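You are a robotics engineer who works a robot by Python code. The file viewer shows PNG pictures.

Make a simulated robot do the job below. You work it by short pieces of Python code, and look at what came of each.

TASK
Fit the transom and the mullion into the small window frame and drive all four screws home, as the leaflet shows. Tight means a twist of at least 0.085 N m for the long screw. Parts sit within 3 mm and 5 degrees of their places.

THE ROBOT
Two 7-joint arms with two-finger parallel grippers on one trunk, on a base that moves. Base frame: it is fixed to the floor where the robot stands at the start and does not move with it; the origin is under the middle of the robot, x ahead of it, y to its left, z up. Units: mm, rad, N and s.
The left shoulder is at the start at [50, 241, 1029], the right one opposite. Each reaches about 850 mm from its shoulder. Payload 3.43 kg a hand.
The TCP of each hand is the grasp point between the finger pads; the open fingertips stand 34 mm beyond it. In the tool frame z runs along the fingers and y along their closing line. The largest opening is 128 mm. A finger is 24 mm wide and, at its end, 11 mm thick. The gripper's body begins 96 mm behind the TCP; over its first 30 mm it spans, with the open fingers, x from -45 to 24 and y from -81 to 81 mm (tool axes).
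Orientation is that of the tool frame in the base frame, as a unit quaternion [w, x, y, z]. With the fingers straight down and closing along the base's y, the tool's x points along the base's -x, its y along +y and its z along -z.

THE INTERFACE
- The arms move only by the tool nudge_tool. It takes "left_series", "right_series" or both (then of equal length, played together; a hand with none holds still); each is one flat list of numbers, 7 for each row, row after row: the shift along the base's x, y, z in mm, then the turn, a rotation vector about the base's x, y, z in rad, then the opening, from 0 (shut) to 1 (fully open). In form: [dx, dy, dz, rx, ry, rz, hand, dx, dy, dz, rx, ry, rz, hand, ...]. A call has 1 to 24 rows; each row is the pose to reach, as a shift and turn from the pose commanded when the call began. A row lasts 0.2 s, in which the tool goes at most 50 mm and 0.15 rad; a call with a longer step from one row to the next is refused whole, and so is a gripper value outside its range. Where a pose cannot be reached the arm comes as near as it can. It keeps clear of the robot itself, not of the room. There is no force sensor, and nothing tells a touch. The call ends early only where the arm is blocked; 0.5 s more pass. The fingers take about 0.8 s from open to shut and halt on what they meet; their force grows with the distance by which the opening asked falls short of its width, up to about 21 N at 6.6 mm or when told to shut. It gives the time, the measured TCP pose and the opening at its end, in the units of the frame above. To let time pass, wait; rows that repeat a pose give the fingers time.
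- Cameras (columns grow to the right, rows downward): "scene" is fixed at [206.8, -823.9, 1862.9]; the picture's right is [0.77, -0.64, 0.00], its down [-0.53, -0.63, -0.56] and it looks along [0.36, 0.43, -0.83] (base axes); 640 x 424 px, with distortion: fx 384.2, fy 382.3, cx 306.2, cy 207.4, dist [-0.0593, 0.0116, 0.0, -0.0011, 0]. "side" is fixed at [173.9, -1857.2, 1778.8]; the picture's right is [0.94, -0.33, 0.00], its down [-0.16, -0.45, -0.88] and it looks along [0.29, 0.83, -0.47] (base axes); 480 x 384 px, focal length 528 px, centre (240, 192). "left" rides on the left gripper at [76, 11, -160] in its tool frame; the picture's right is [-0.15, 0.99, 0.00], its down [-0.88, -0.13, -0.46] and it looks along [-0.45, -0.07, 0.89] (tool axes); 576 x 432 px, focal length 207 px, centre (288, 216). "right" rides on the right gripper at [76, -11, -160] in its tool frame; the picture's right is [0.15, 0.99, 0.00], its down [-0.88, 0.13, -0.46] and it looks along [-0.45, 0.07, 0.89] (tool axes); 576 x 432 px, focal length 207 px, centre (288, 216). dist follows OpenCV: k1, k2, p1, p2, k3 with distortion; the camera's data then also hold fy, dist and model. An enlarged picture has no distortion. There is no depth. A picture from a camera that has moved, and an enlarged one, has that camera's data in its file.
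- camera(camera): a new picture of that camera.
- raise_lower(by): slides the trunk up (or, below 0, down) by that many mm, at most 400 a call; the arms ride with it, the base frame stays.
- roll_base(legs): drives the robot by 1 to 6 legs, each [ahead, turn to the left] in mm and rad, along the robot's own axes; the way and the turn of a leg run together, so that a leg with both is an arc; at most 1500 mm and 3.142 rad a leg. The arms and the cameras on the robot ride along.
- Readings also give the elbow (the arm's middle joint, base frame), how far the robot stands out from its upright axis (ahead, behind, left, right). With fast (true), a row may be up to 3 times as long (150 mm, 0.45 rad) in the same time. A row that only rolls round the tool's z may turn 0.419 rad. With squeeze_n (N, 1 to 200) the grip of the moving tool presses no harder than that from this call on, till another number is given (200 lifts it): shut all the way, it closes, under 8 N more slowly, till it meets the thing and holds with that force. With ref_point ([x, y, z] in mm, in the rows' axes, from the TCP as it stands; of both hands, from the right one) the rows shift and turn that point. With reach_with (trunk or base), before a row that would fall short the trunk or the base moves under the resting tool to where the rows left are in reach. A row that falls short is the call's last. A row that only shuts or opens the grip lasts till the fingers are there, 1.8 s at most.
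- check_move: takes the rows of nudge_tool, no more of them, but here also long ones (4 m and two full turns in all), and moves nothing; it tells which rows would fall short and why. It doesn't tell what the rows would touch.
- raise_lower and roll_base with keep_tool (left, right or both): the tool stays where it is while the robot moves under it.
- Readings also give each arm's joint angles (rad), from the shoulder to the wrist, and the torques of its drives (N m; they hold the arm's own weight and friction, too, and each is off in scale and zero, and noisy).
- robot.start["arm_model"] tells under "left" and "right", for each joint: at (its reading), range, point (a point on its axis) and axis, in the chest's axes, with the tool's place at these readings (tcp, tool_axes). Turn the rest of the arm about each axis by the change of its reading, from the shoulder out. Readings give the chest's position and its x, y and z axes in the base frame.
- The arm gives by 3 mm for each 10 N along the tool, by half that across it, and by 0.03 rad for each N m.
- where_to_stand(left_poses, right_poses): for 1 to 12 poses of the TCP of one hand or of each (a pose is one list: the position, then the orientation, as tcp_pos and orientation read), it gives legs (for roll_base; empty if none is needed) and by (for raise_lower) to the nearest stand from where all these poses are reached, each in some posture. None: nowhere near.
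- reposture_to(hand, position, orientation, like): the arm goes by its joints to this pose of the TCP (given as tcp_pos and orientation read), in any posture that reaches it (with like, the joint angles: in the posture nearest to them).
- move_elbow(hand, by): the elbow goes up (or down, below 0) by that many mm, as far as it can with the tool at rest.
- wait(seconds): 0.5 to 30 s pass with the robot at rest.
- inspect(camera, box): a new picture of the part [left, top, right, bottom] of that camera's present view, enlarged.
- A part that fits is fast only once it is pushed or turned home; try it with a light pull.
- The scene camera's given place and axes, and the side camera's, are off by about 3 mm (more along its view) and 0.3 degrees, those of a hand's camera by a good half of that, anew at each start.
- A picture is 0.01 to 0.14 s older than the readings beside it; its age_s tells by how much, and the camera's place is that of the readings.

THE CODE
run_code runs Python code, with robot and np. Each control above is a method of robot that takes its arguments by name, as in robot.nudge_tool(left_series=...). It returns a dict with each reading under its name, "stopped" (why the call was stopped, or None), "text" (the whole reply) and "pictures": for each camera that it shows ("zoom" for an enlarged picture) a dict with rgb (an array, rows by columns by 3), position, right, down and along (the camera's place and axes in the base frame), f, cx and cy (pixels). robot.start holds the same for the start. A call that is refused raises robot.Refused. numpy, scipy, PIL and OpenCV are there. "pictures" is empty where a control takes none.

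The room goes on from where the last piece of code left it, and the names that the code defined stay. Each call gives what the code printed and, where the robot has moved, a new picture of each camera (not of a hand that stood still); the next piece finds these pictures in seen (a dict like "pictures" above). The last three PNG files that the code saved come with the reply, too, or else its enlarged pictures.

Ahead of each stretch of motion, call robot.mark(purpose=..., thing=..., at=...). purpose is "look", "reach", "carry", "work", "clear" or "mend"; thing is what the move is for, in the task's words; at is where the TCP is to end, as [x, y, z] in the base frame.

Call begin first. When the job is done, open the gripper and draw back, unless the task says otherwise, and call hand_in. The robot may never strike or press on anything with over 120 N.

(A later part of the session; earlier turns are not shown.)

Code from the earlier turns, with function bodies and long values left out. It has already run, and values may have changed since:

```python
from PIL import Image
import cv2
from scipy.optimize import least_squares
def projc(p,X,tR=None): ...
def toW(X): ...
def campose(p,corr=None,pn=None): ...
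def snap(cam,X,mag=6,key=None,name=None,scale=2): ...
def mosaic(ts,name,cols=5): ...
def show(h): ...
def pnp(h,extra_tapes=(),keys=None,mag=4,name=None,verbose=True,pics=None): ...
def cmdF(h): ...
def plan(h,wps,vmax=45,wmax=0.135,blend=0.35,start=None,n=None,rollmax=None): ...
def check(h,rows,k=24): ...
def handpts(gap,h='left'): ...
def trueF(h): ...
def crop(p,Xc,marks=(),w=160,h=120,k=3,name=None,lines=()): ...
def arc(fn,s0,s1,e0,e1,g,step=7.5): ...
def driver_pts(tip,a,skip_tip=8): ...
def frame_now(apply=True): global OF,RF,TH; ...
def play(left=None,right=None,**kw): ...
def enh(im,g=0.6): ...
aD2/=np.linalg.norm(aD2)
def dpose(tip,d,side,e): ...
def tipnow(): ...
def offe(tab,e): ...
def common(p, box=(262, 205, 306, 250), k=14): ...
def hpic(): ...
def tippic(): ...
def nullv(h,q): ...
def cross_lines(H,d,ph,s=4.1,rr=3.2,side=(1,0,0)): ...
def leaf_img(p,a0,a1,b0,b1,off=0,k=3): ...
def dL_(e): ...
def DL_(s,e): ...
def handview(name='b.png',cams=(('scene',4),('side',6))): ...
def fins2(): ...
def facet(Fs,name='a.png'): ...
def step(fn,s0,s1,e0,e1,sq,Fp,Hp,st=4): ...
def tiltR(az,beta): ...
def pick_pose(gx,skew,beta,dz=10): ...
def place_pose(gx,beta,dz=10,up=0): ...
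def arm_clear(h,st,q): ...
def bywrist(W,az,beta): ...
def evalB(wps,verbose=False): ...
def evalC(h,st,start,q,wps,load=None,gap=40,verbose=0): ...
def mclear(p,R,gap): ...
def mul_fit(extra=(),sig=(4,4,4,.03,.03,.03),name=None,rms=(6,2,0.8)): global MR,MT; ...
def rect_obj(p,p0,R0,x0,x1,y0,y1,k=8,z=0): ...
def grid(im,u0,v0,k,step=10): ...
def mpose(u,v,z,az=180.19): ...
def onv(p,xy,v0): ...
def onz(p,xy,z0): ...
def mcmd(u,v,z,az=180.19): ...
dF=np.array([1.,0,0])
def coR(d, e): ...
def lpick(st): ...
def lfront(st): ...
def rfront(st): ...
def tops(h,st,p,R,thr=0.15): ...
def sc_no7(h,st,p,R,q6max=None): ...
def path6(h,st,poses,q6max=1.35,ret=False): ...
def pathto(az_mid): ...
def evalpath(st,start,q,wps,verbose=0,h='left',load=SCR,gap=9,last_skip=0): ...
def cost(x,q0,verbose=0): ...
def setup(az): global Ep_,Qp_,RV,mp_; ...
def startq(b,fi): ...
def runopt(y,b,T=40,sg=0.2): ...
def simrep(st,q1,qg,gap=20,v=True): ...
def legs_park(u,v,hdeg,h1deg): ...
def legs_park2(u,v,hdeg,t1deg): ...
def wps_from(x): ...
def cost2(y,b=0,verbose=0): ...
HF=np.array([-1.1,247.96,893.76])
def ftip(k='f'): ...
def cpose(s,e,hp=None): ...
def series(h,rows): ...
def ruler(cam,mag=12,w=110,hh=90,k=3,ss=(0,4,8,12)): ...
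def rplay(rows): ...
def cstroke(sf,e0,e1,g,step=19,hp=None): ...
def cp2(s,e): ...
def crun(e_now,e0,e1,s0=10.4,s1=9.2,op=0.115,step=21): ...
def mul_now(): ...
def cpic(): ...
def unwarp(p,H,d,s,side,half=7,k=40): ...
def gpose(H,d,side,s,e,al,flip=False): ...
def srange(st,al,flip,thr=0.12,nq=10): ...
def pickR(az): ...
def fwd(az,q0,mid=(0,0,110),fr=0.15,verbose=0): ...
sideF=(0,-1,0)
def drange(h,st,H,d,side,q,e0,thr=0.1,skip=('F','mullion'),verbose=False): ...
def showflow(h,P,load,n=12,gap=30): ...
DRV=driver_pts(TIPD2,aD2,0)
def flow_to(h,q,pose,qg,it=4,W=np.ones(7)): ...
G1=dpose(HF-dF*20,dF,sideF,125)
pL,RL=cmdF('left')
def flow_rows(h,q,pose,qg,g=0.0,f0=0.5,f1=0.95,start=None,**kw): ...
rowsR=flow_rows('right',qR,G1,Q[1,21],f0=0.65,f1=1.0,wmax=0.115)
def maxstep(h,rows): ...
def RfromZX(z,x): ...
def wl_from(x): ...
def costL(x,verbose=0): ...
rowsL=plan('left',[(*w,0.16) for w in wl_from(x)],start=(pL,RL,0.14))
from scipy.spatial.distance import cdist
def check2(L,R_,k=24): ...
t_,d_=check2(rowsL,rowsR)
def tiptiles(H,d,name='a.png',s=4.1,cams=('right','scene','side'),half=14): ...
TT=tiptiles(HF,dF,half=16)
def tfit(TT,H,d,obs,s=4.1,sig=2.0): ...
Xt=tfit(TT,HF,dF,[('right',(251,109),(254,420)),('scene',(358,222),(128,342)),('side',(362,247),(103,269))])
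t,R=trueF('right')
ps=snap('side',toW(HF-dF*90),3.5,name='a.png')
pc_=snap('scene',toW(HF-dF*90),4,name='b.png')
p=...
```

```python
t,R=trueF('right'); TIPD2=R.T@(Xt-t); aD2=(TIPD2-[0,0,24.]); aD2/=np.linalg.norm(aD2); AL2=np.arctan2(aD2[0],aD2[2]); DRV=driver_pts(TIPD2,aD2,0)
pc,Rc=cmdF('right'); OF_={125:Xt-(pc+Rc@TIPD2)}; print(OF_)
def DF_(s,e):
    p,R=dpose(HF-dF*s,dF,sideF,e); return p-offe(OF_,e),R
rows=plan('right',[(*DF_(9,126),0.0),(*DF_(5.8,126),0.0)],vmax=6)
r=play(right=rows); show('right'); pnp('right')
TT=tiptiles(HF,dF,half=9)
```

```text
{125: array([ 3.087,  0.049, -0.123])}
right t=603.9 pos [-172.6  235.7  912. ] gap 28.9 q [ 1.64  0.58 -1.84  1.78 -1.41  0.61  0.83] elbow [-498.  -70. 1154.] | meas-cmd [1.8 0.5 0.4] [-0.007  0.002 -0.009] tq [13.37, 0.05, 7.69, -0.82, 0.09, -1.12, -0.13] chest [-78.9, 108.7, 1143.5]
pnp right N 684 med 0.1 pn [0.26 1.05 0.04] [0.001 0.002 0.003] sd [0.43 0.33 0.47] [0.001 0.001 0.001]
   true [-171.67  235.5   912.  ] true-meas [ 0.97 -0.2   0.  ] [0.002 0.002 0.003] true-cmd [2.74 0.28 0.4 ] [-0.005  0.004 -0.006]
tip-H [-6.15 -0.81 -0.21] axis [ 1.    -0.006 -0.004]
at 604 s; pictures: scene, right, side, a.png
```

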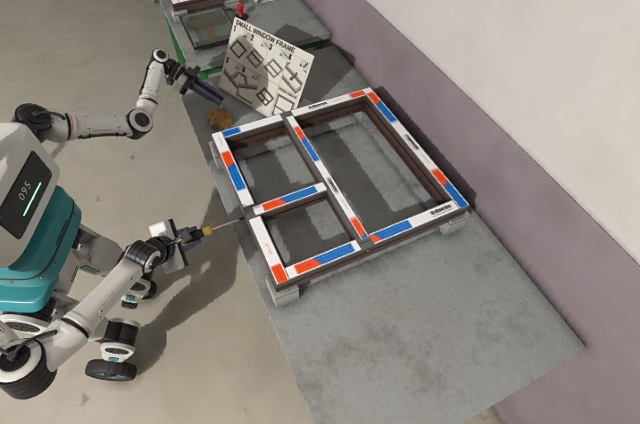

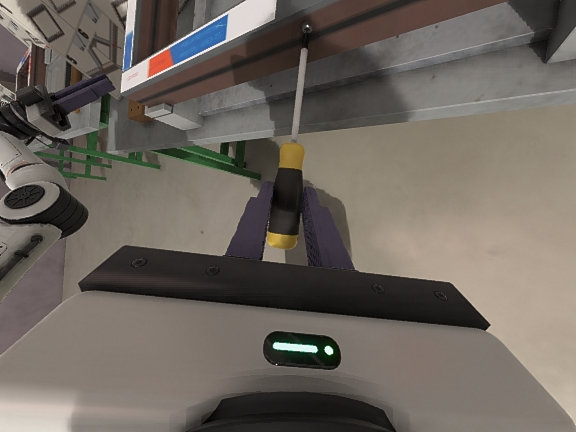

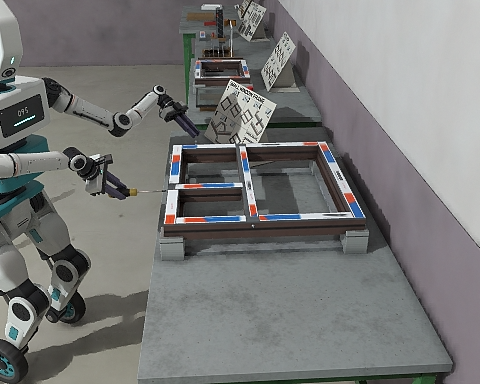

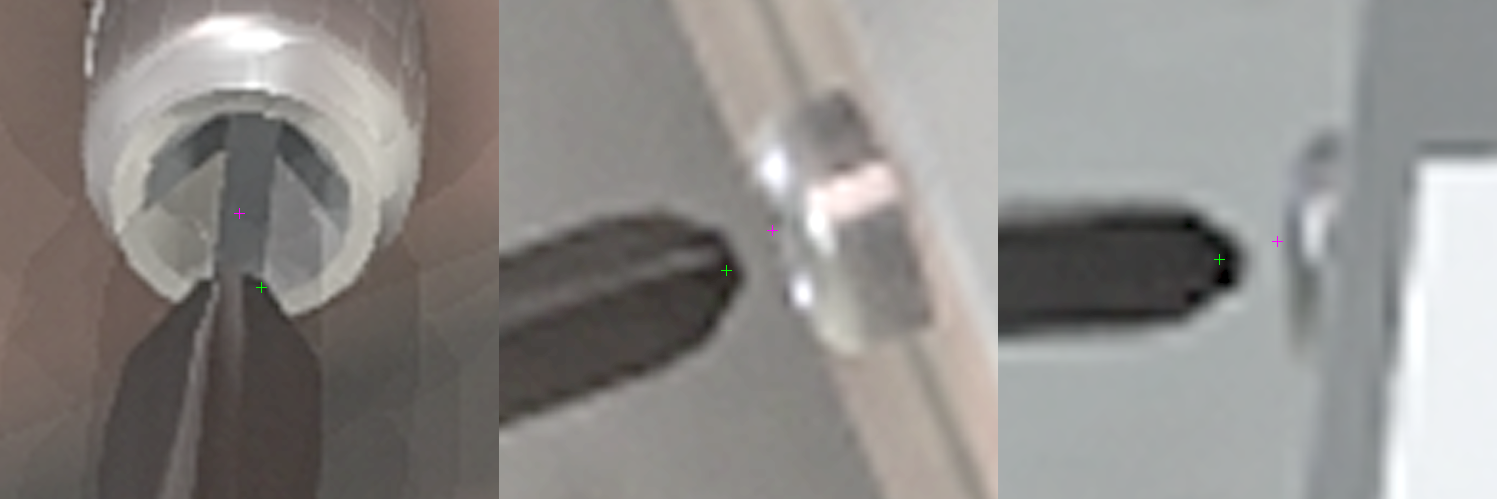

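```python
OF_[125]=OF_[125]+[0.3,-0.2,-0.5]
robot.mark(purpose='work',thing='front screw',at=toW(DF_(0,180)[0]).round(0).tolist())
r=play(right=[(*DF_(s,126),0.0) for s in(4.6,3,1.2,-0.5,-1.5)]); show('right'); pnp('right')
TT=tiptiles(HF,dF,half=9); F0=fins2(); H0=hpic(); Image.fromarray(H0).save('b.png')
```

```text
right t=605.1 pos [-168.1  235.8  912.6] gap 28.9 q [ 1.63  0.57 -1.83  1.76 -1.39  0.62  0.81] elbow [-495.  -70. 1156.] | meas-cmd [-0.7  0.4  0.5] [-0.003  0.    -0.009] tq [14.79, -0.76, 8.94, -3.26, -0.47, -1.87, -0.08] chest [-77.9, 108.6, 1142.7]
pnp right N 659 med 0.09 pn [ 0.58  0.96 -0.52] [0.001 0.002 0.002] sd [0.42 0.24 0.46] [0.001 0.001 0.001]
   true [-167.54  235.12  912.14] true-meas [ 0.56 -0.69 -0.46] [-0.     0.004  0.004] true-cmd [-0.14 -0.31  0.03] [-0.004  0.004 -0.005]
tip-H [-2.05 -1.02 -0.12] axis [ 1.    -0.005 -0.004]
at 605 s; pictures: scene, right, side, a.png, b.png
```

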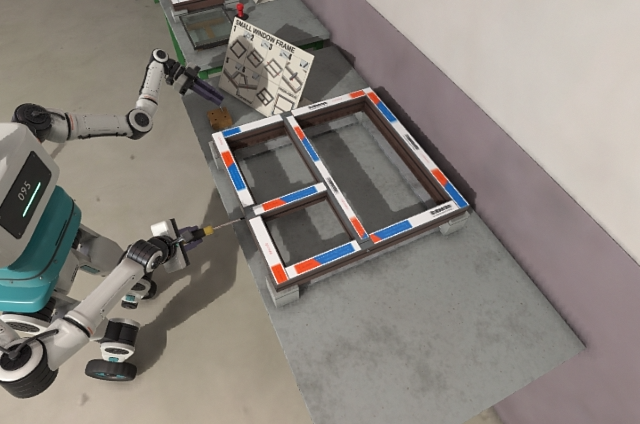

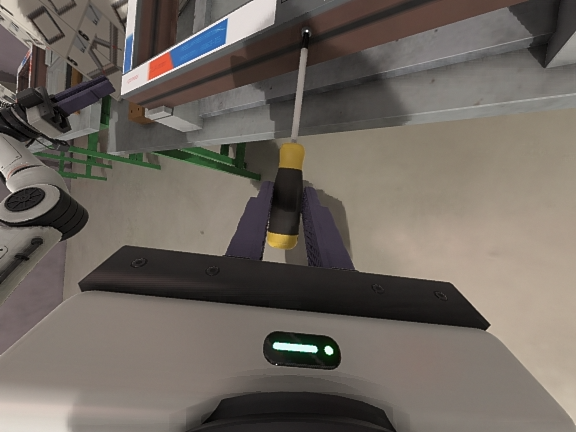

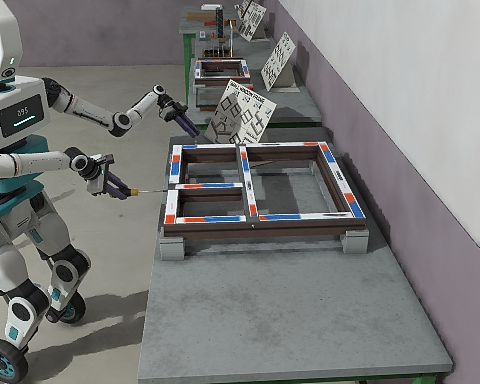

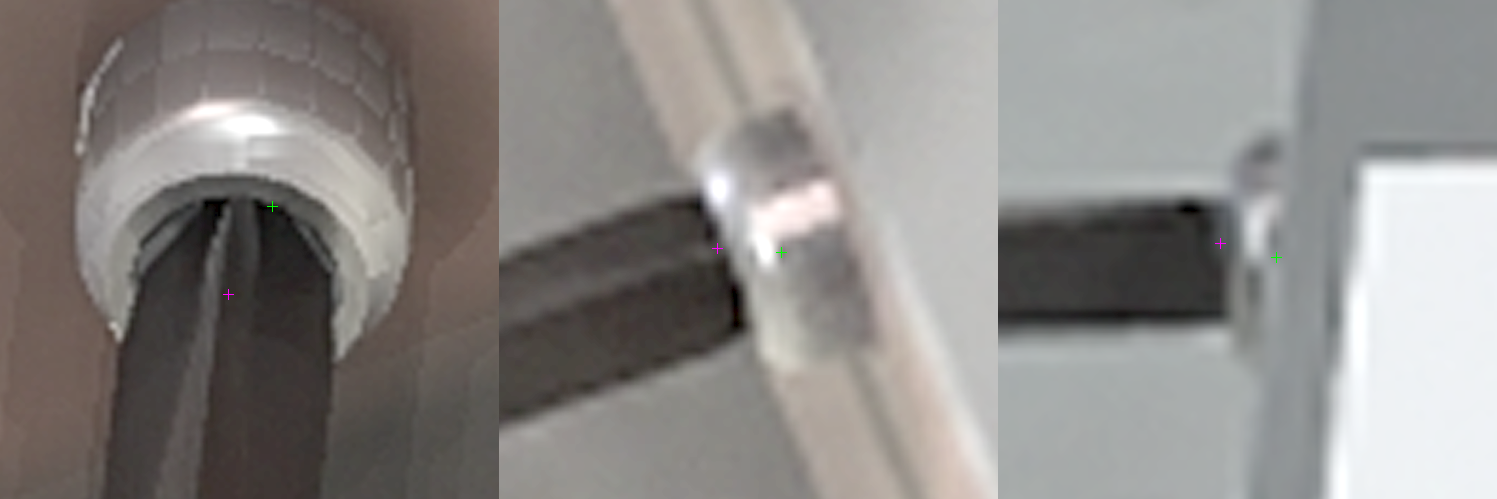

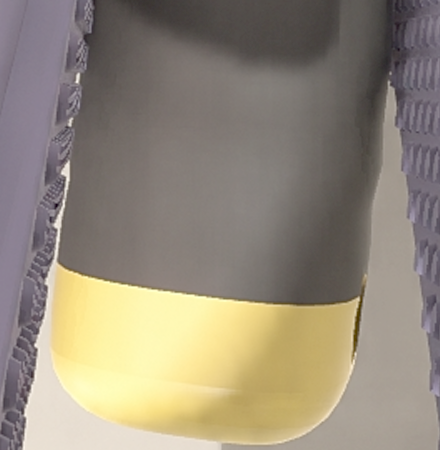

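```python
def hd():
    t,R=trueF('right'); p=snap('right',toW(t+R@(TIPD2-aD2*2)),6); return enh(common(p,box=(296,22,317,44),k=20))
HDS=[hd()]; HPS=[H0]
def dstep(fn,s0,s1,e0,e1,sq,st=5):
    r=play(right=arc(fn,s0,s1,e0,e1,0.0,st),squeeze_n=sq); show('right'); HDS.append(hd()); HPS.append(hpic())
    mosaic(HDS[-3:],'a.png',3); mosaic(HPS[-3:],'b.png',3); return r
t_=check('right',arc(DF_,-1.5,-1.5,126,232,0.0,7))
r=dstep(DF_,-1.2,-1.0,126,156,8)
```

```text
check right every row is in reach
right t=606.8 pos [-168.2  228.1  905.1] gap 29.1 q [ 1.12  0.67 -1.4   1.56 -0.82  0.69  0.13] elbow [-539.  -75. 1036.] | meas-cmd [-0.3 -0.1  1.7] [-0.005 -0.003  0.001] tq [15.08, 0.81, 7.88, 1.0, 0.61, -1.52, 0.15] chest [-77.5, 108.5, 1142.7]
at 607 s; pictures: scene, right, side, a.png, b.png
```

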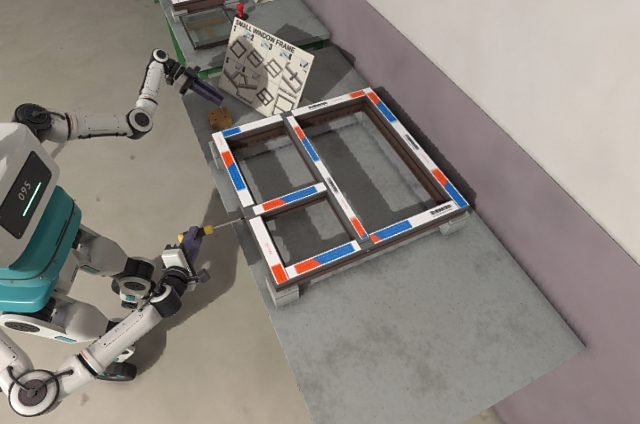

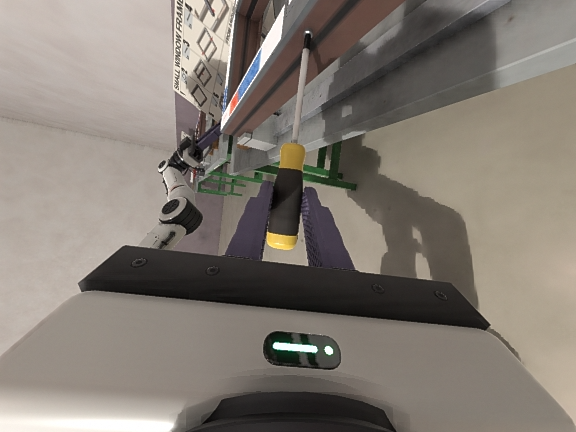

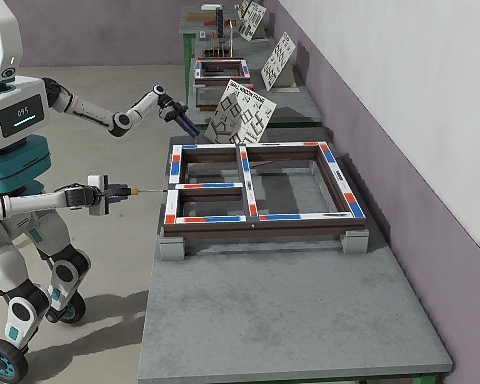

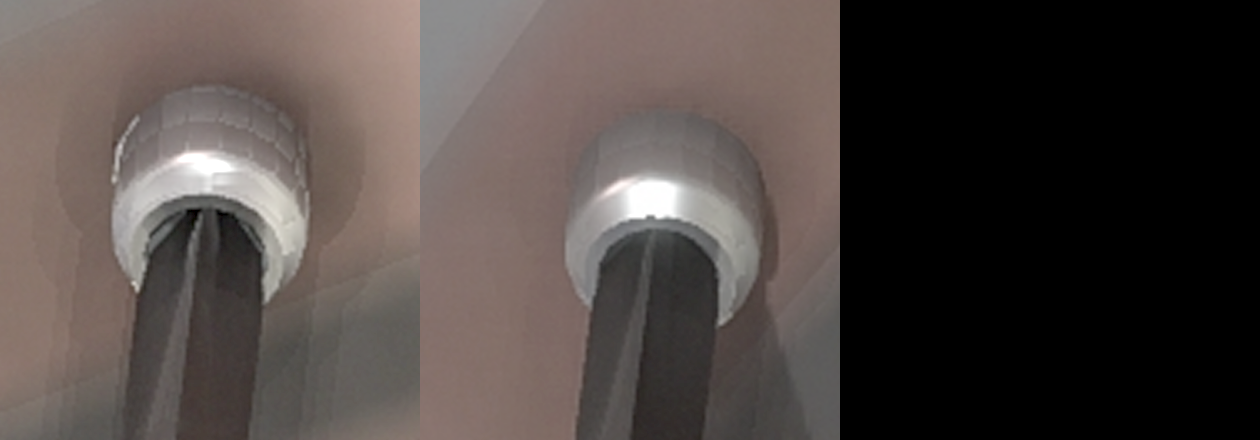

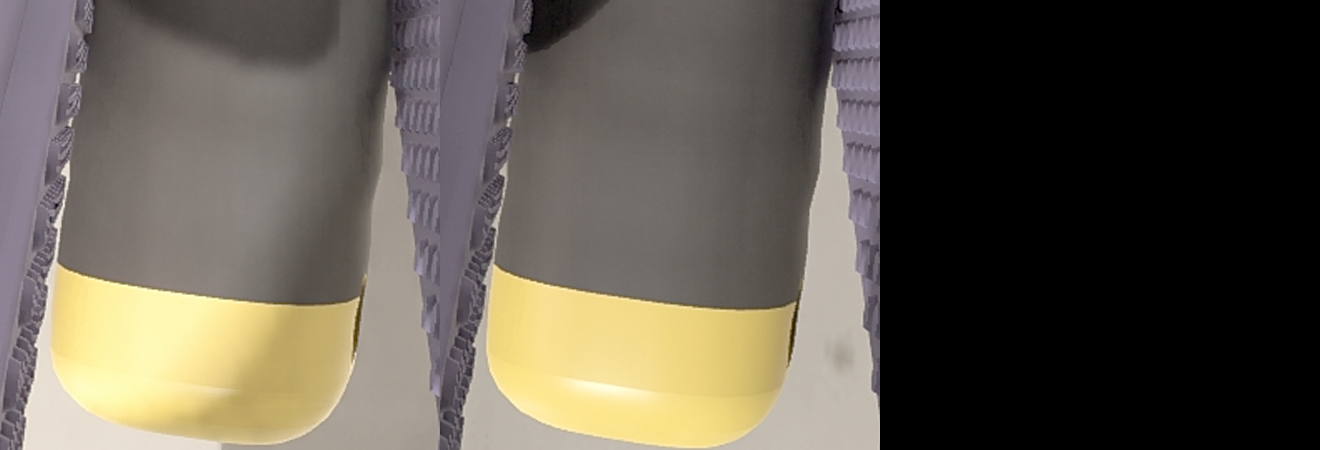

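```python
r=dstep(DF_,-1.2,-1.4,156,191,8)
Image.fromarray(np.hstack([cv2.resize(h_[60:330,80:340],None,fx=1.8,fy=1.8,interpolation=cv2.INTER_CUBIC) for h_ in HDS[-3:]])).save('c.png')
```

```text
right t=608.7 pos [-167.4  225.5  891.2] gap 29.1 q [ 0.72  0.47 -1.06  1.18 -0.38  1.04 -0.29] elbow [-553.  -13.  935.] | meas-cmd [ 0.1 -1.2  0.8] [-0.009 -0.004 -0.005] tq [12.99, -0.01, 6.2, 3.11, 1.32, -0.28, 0.01] chest [-77.5, 108.5, 1142.7]
at 609 s; pictures: scene, right, side, a.png, b.png, c.png
```

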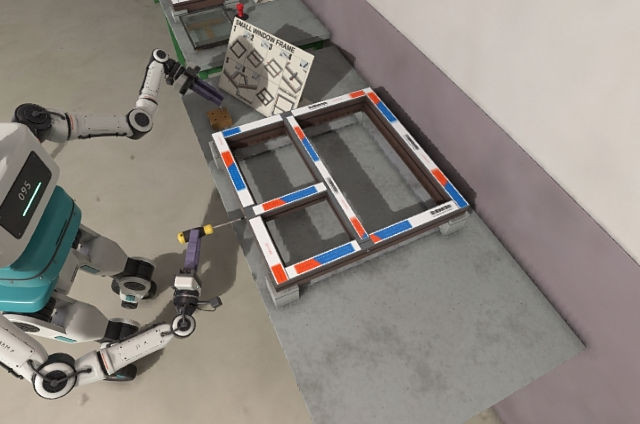

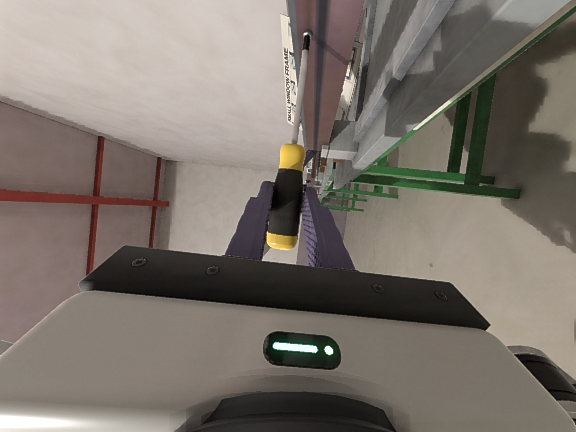

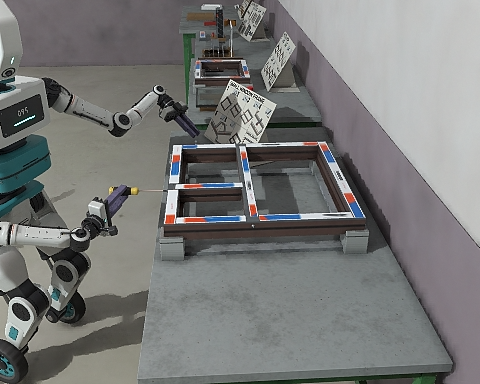

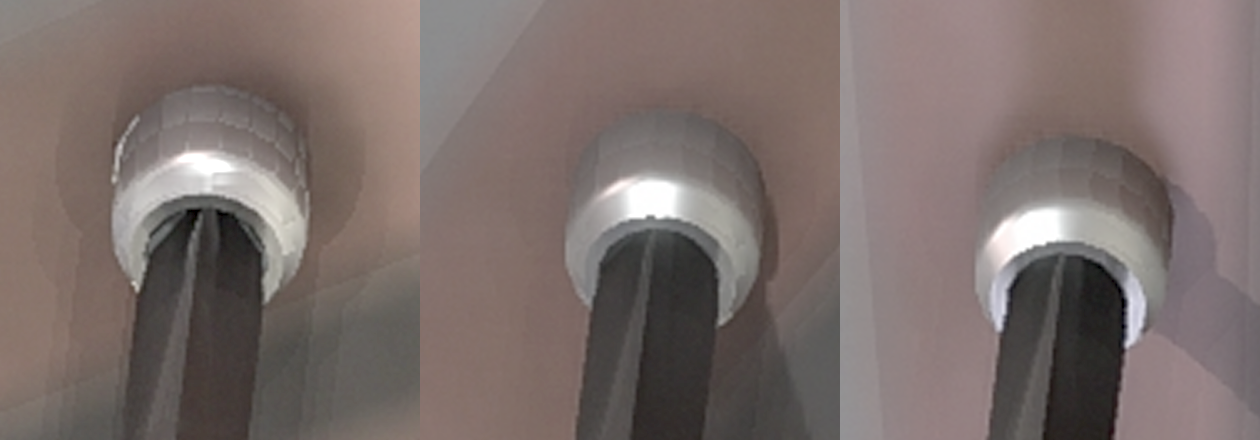

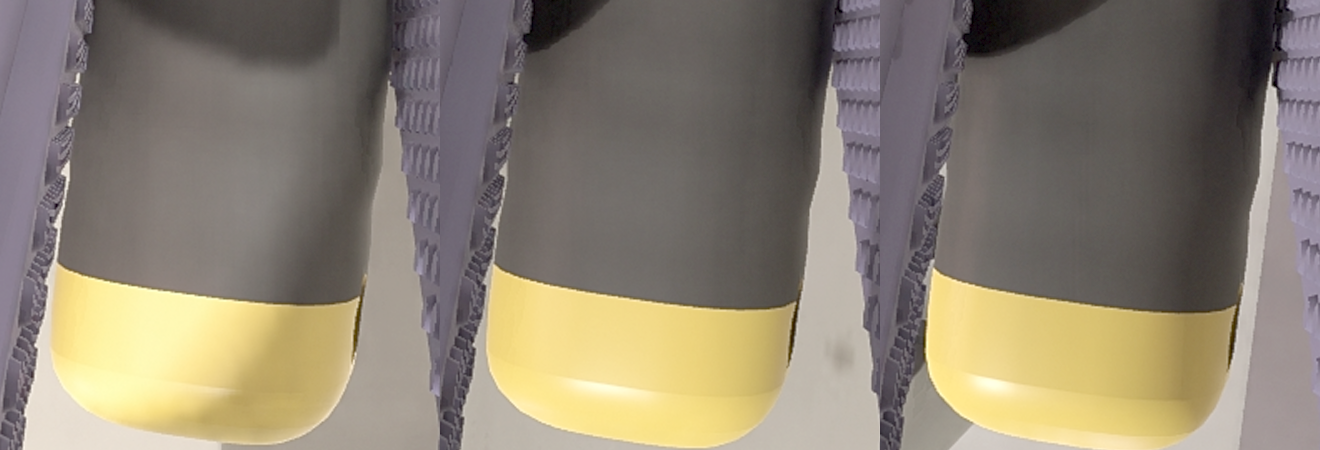

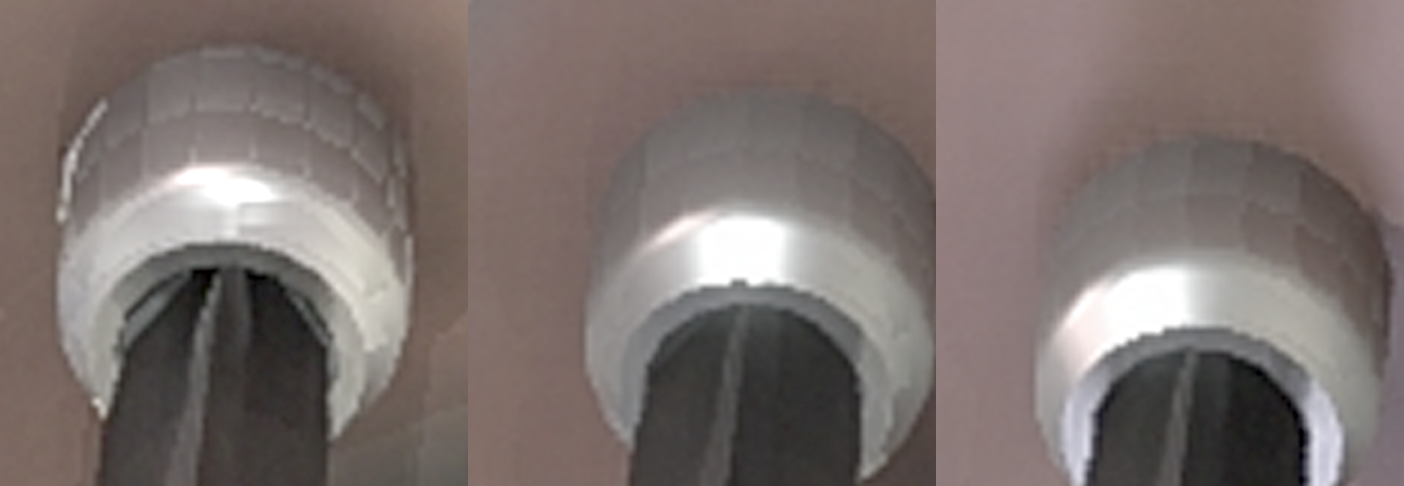

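```python
def cmp3():
    out=[]
    for h_ in HDS[-3:]: out.append(cv2.resize(h_[70:400,100:400],None,fx=1.6,fy=1.6,interpolation=cv2.INTER_CUBIC))
    Image.fromarray(np.hstack(out)).save('c.png')
r=dstep(DF_,-1.5,-1.8,191,229,8); cmp3()
```

```text
right t=610.9 pos [-165.6  234.2  877.5] gap 29.3 q [ 0.61  0.04 -0.91  0.52 -0.04  1.6  -0.36] elbow [-505.  103.  898.] | meas-cmd [ 1.5  0.5 -0.5] [-0.006  0.    -0.008] tq [12.76, -2.94, 2.63, 4.51, 1.07, -0.59, 0.15] chest [-77.9, 108.4, 1144.3]
at 611 s; pictures: scene, right, side, a.png, b.png, c.png
```

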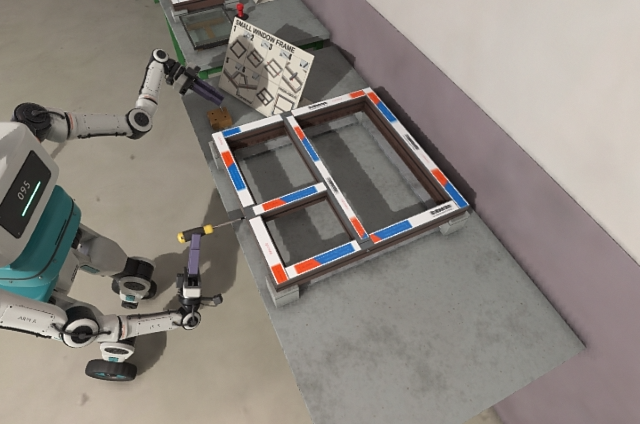

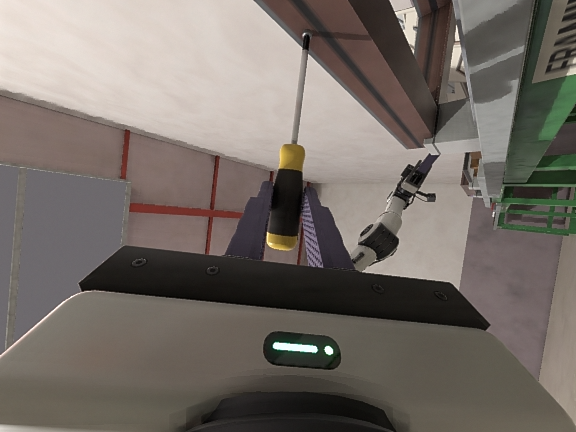

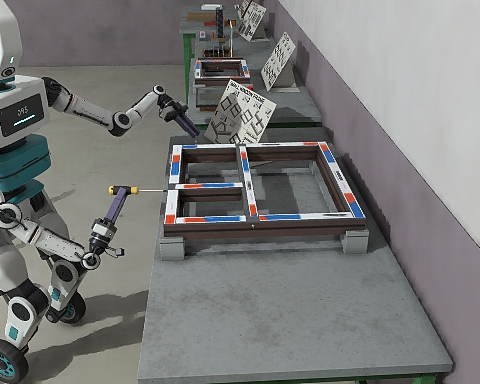

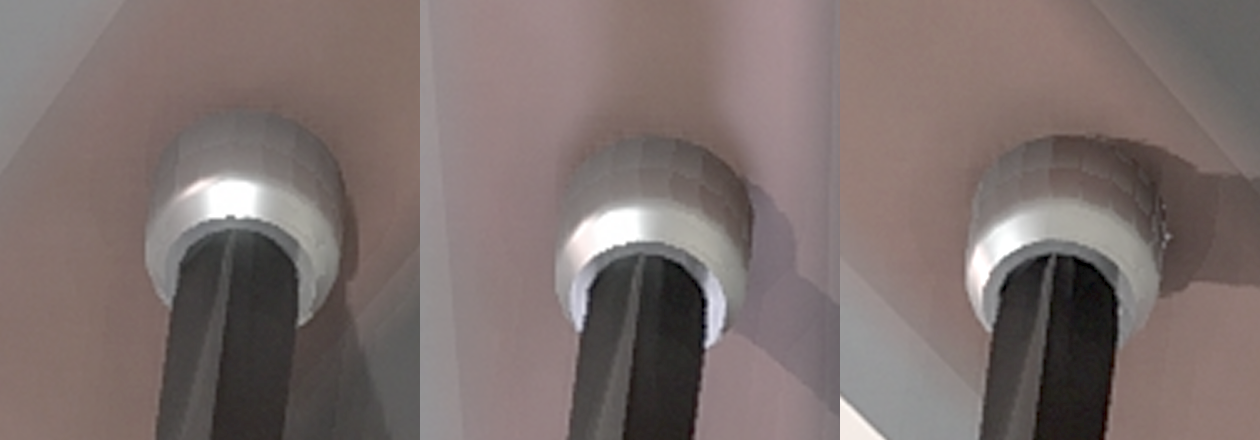

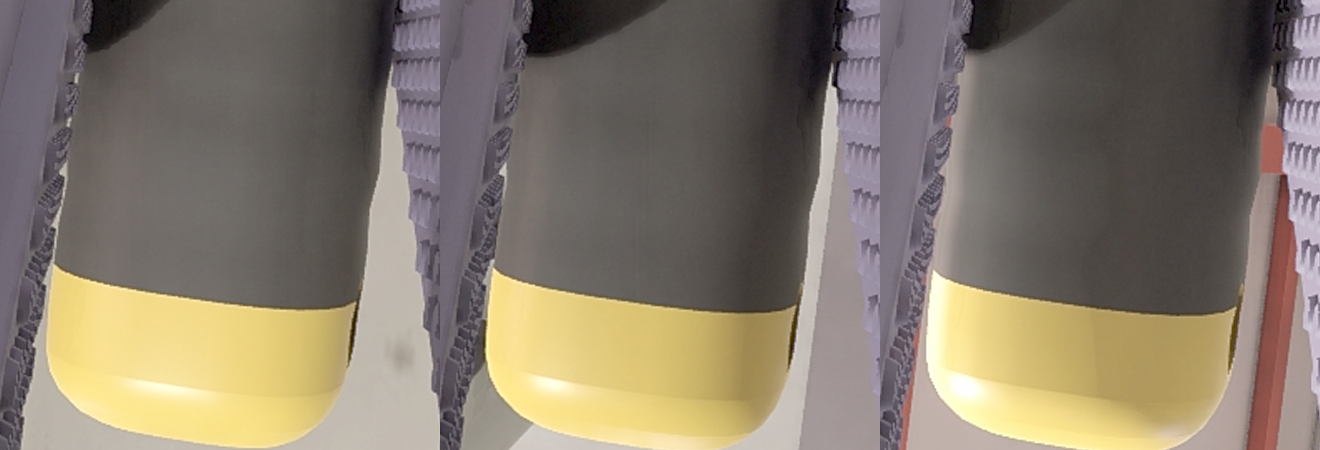

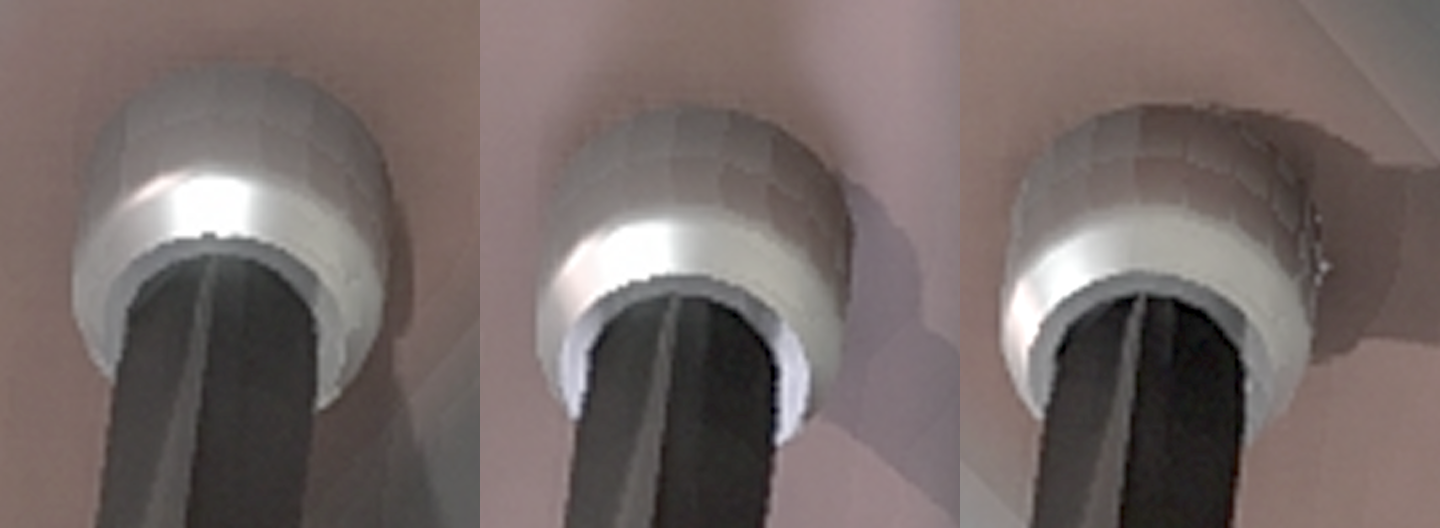

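```python
rows=[(*DF_(-1.0,227),0.0),(*DF_(3,224),0.0),(*DF_(7,220),0.0)]+arc(DF_,8,6.5,216,126,0.0,7.8)[0:]
print(maxstep('right',rows))
r=play(right=rows,squeeze_n=200); show('right'); pnp('right')
TT=tiptiles(HF,dF,half=9)
p=snap('right',toW(HF-dF*4),6,key='cr'); Image.fromarray(unwarp(p,HF,dF,4.0,None)).save('b.png')
```

```text
(np.float64(4.3), np.float64(0.135))
right t=614.6 pos [-171.8  235.4  912.4] gap 28.9 q [ 1.63  0.58 -1.85  1.78 -1.41  0.6   0.82] elbow [-500.  -73. 1161.] | meas-cmd [ 3.6 -0.   0.3] [-0.002 -0.    -0.006] tq [13.9, -0.88, 7.7, -0.49, 0.16, -0.92, -0.09] chest [-76.9, 107.7, 1149.7]
pnp right N 652 med 0.1 pn [ 0.48  2.02 -0.52] [0.002 0.002 0.003] sd [0.47 0.77 0.47] [0.001 0.001 0.001]
   true [-172.22  236.05  912.08] true-meas [-0.39  0.64 -0.32] [0.    0.001 0.002] true-cmd [ 3.18  0.62 -0.03] [-0.001  0.001 -0.004]
tip-H [-6.67  0.08  0.46] axis [ 1.    -0.004 -0.001]
at 615 s; pictures: scene, right, side, a.png, b.png
```

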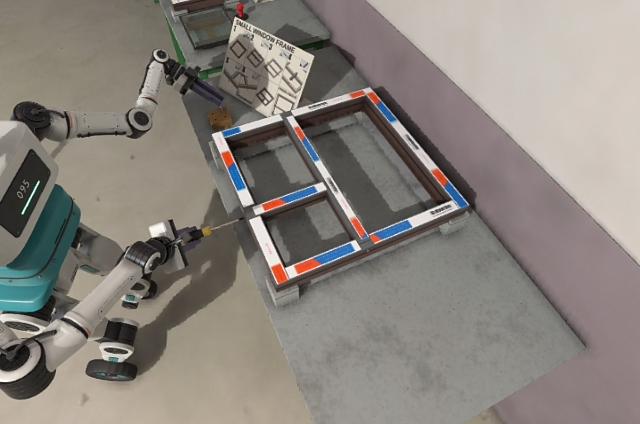

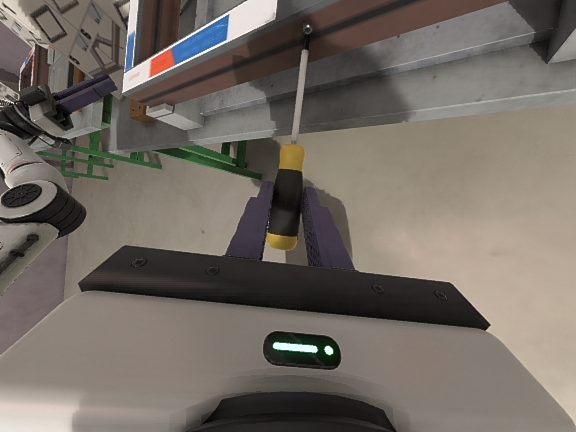

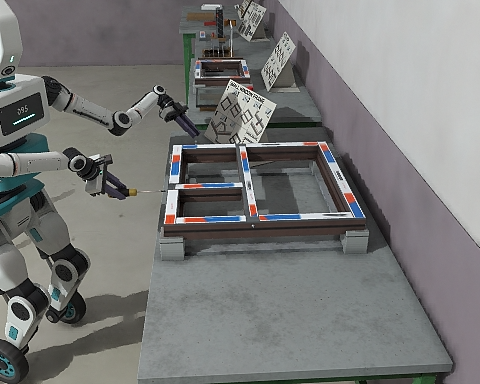

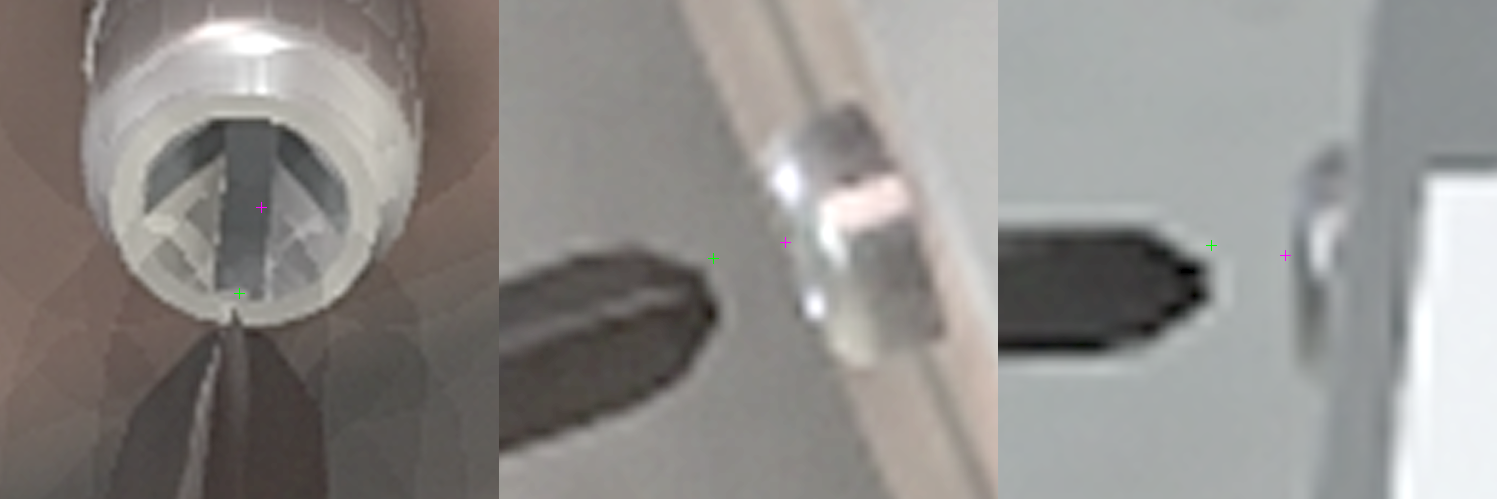

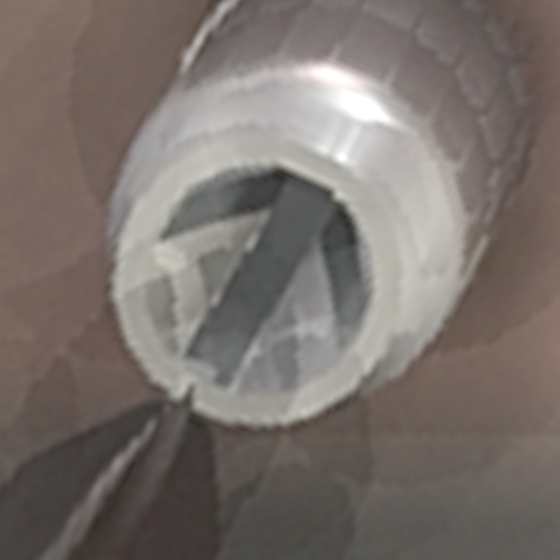

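```python
Xt=tfit(TT,HF,dF,[('right',(246,215),(233,325)),('scene',(301,243),(219,307)),('side',(299,257),(214,287))])
t,R=trueF('right'); TIPD2=R.T@(Xt-t); print(TIPD2.round(2)); aD2=(TIPD2-[0,0,24.]); aD2/=np.linalg.norm(aD2); AL2=np.arctan2(aD2[0],aD2[2]); DRV=driver_pts(TIPD2,aD2,0)
pc,Rc=cmdF('right'); OF_={125:Xt-(pc+Rc@TIPD2)}; print(OF_)
r=play(right=[(*DF_(s,124),0.0) for s in(6,4.6,3,1.2,-0.5,-1.5)]); show('right'); HDS.append(hd()); HPS.append(hpic())
TT=tiptiles(HF,dF,half=9,name='c.png')
mosaic(HDS[-2:]+HDS[:1],'a.png',3)
```

```text
corr [-0.5  -0.57 -0.75] sd [0.09 0.12 0.13] res [ 20.  10.   5. -20.  -2. -14.] tip-H [-7.17 -0.48 -0.29]
[139.63  -1.44  88.65]
{125: array([ 3.215, -0.066, -0.159])}
right t=615.9 pos [-167.4  238.1  912. ] gap 28.9 q [ 1.65  0.55 -1.85  1.76 -1.43  0.61  0.84] elbow [-490.  -66. 1166.] | meas-cmd [-0.6  2.2 -0. ] [-0.001 -0.    -0.009] tq [14.75, -0.46, 8.77, -3.06, -0.44, -1.83, -0.03] chest [-79.3, 109.5, 1149.6]
tip-H [-1.98 -1.57 -0.54] axis [ 1.    -0.007 -0.001]
at 616 s; pictures: scene, right, side, c.png, a.png
```

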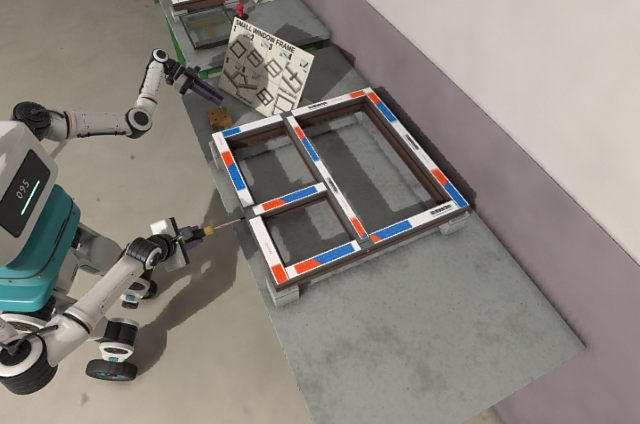

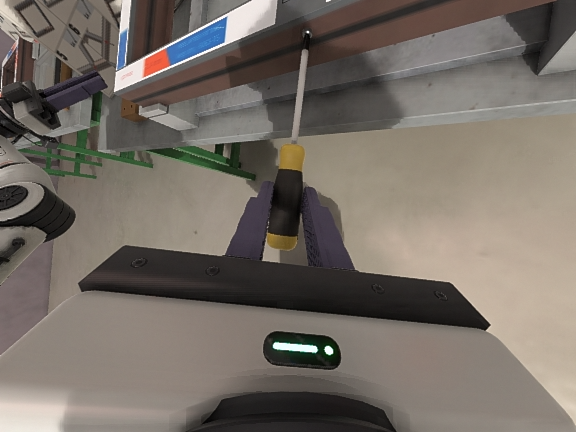

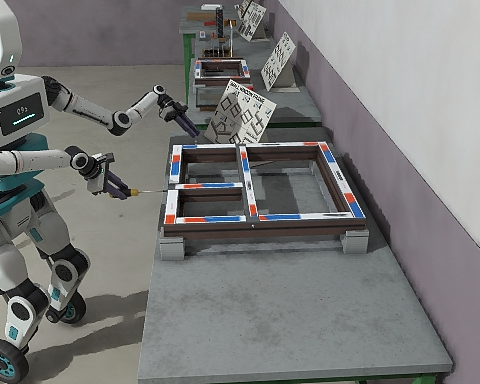

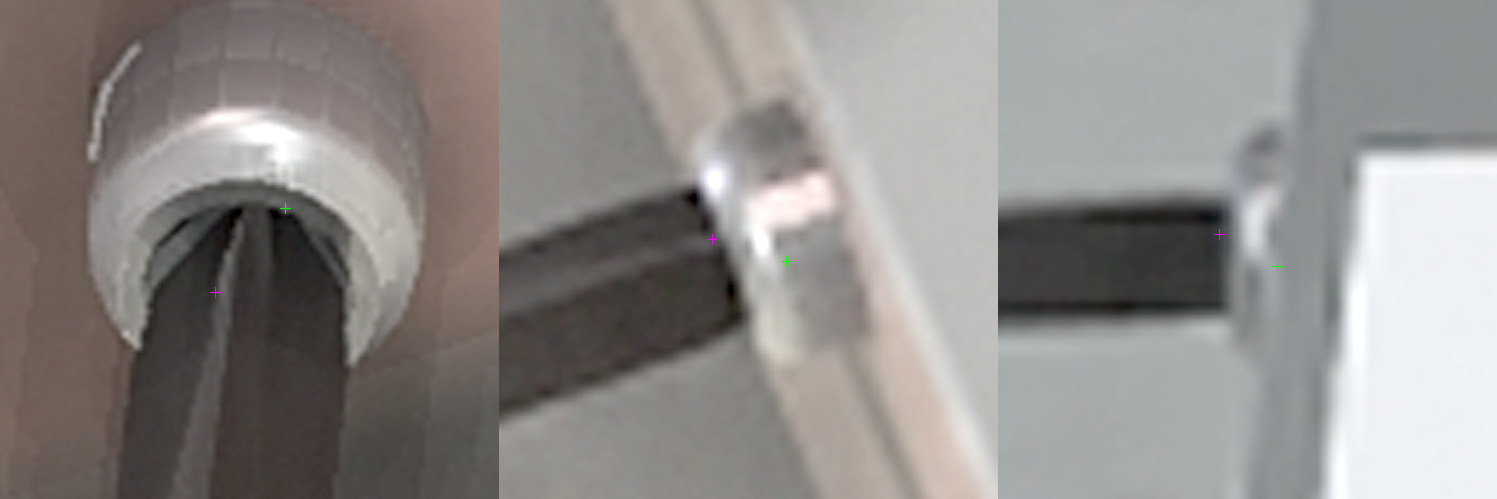

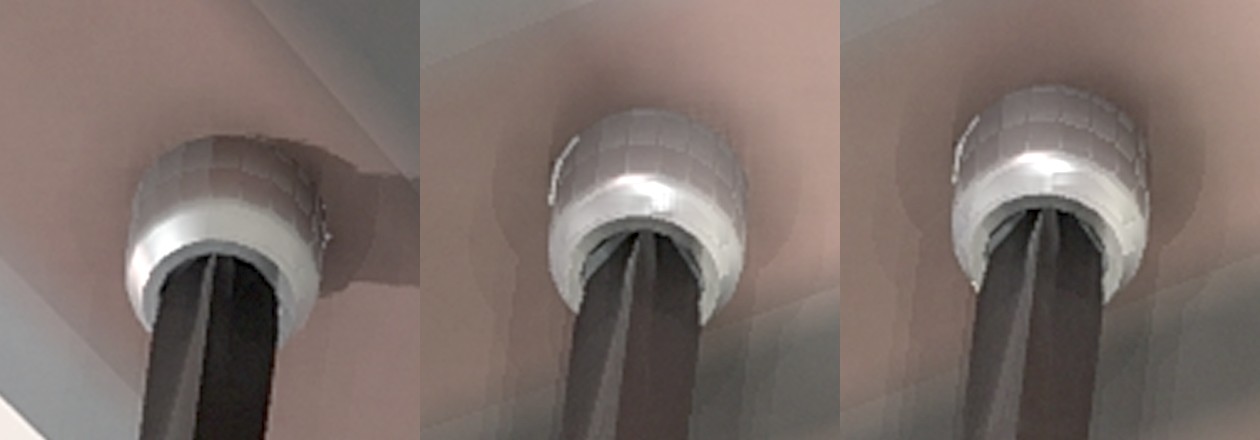

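```python
r=dstep(DF_,-1.5,-1.5,124,138,8); r=dstep(DF_,-1.5,-1.5,138,165,8); cmp3()
```

```text
right t=617.0 pos [-166.4  233.6  908.9] gap 29.1 q [ 1.43  0.64 -1.68  1.69 -1.16  0.59  0.5 ] elbow [-515.  -81. 1109.] | meas-cmd [0.3 1.7 0.3] [-0.007 -0.001 -0.003] tq [15.36, -0.31, 8.18, -0.37, 0.13, -1.55, 0.07] chest [-79.0, 109.3, 1149.5]
right t=619.0 pos [-166.3  227.3  900.6] gap 32.2 q [ 0.98  0.63 -1.29  1.46 -0.68  0.77 -0.04] elbow [-550.  -63. 1005.] | meas-cmd [0.5 0.3 1. ] [-0.008  0.002  0.002] tq [14.45, 0.22, 7.94, 2.4, 1.18, -1.09, 0.07] chest [-78.9, 109.4, 1149.5]
at 619 s; pictures: scene, right, side, a.png, b.png, c.png
```

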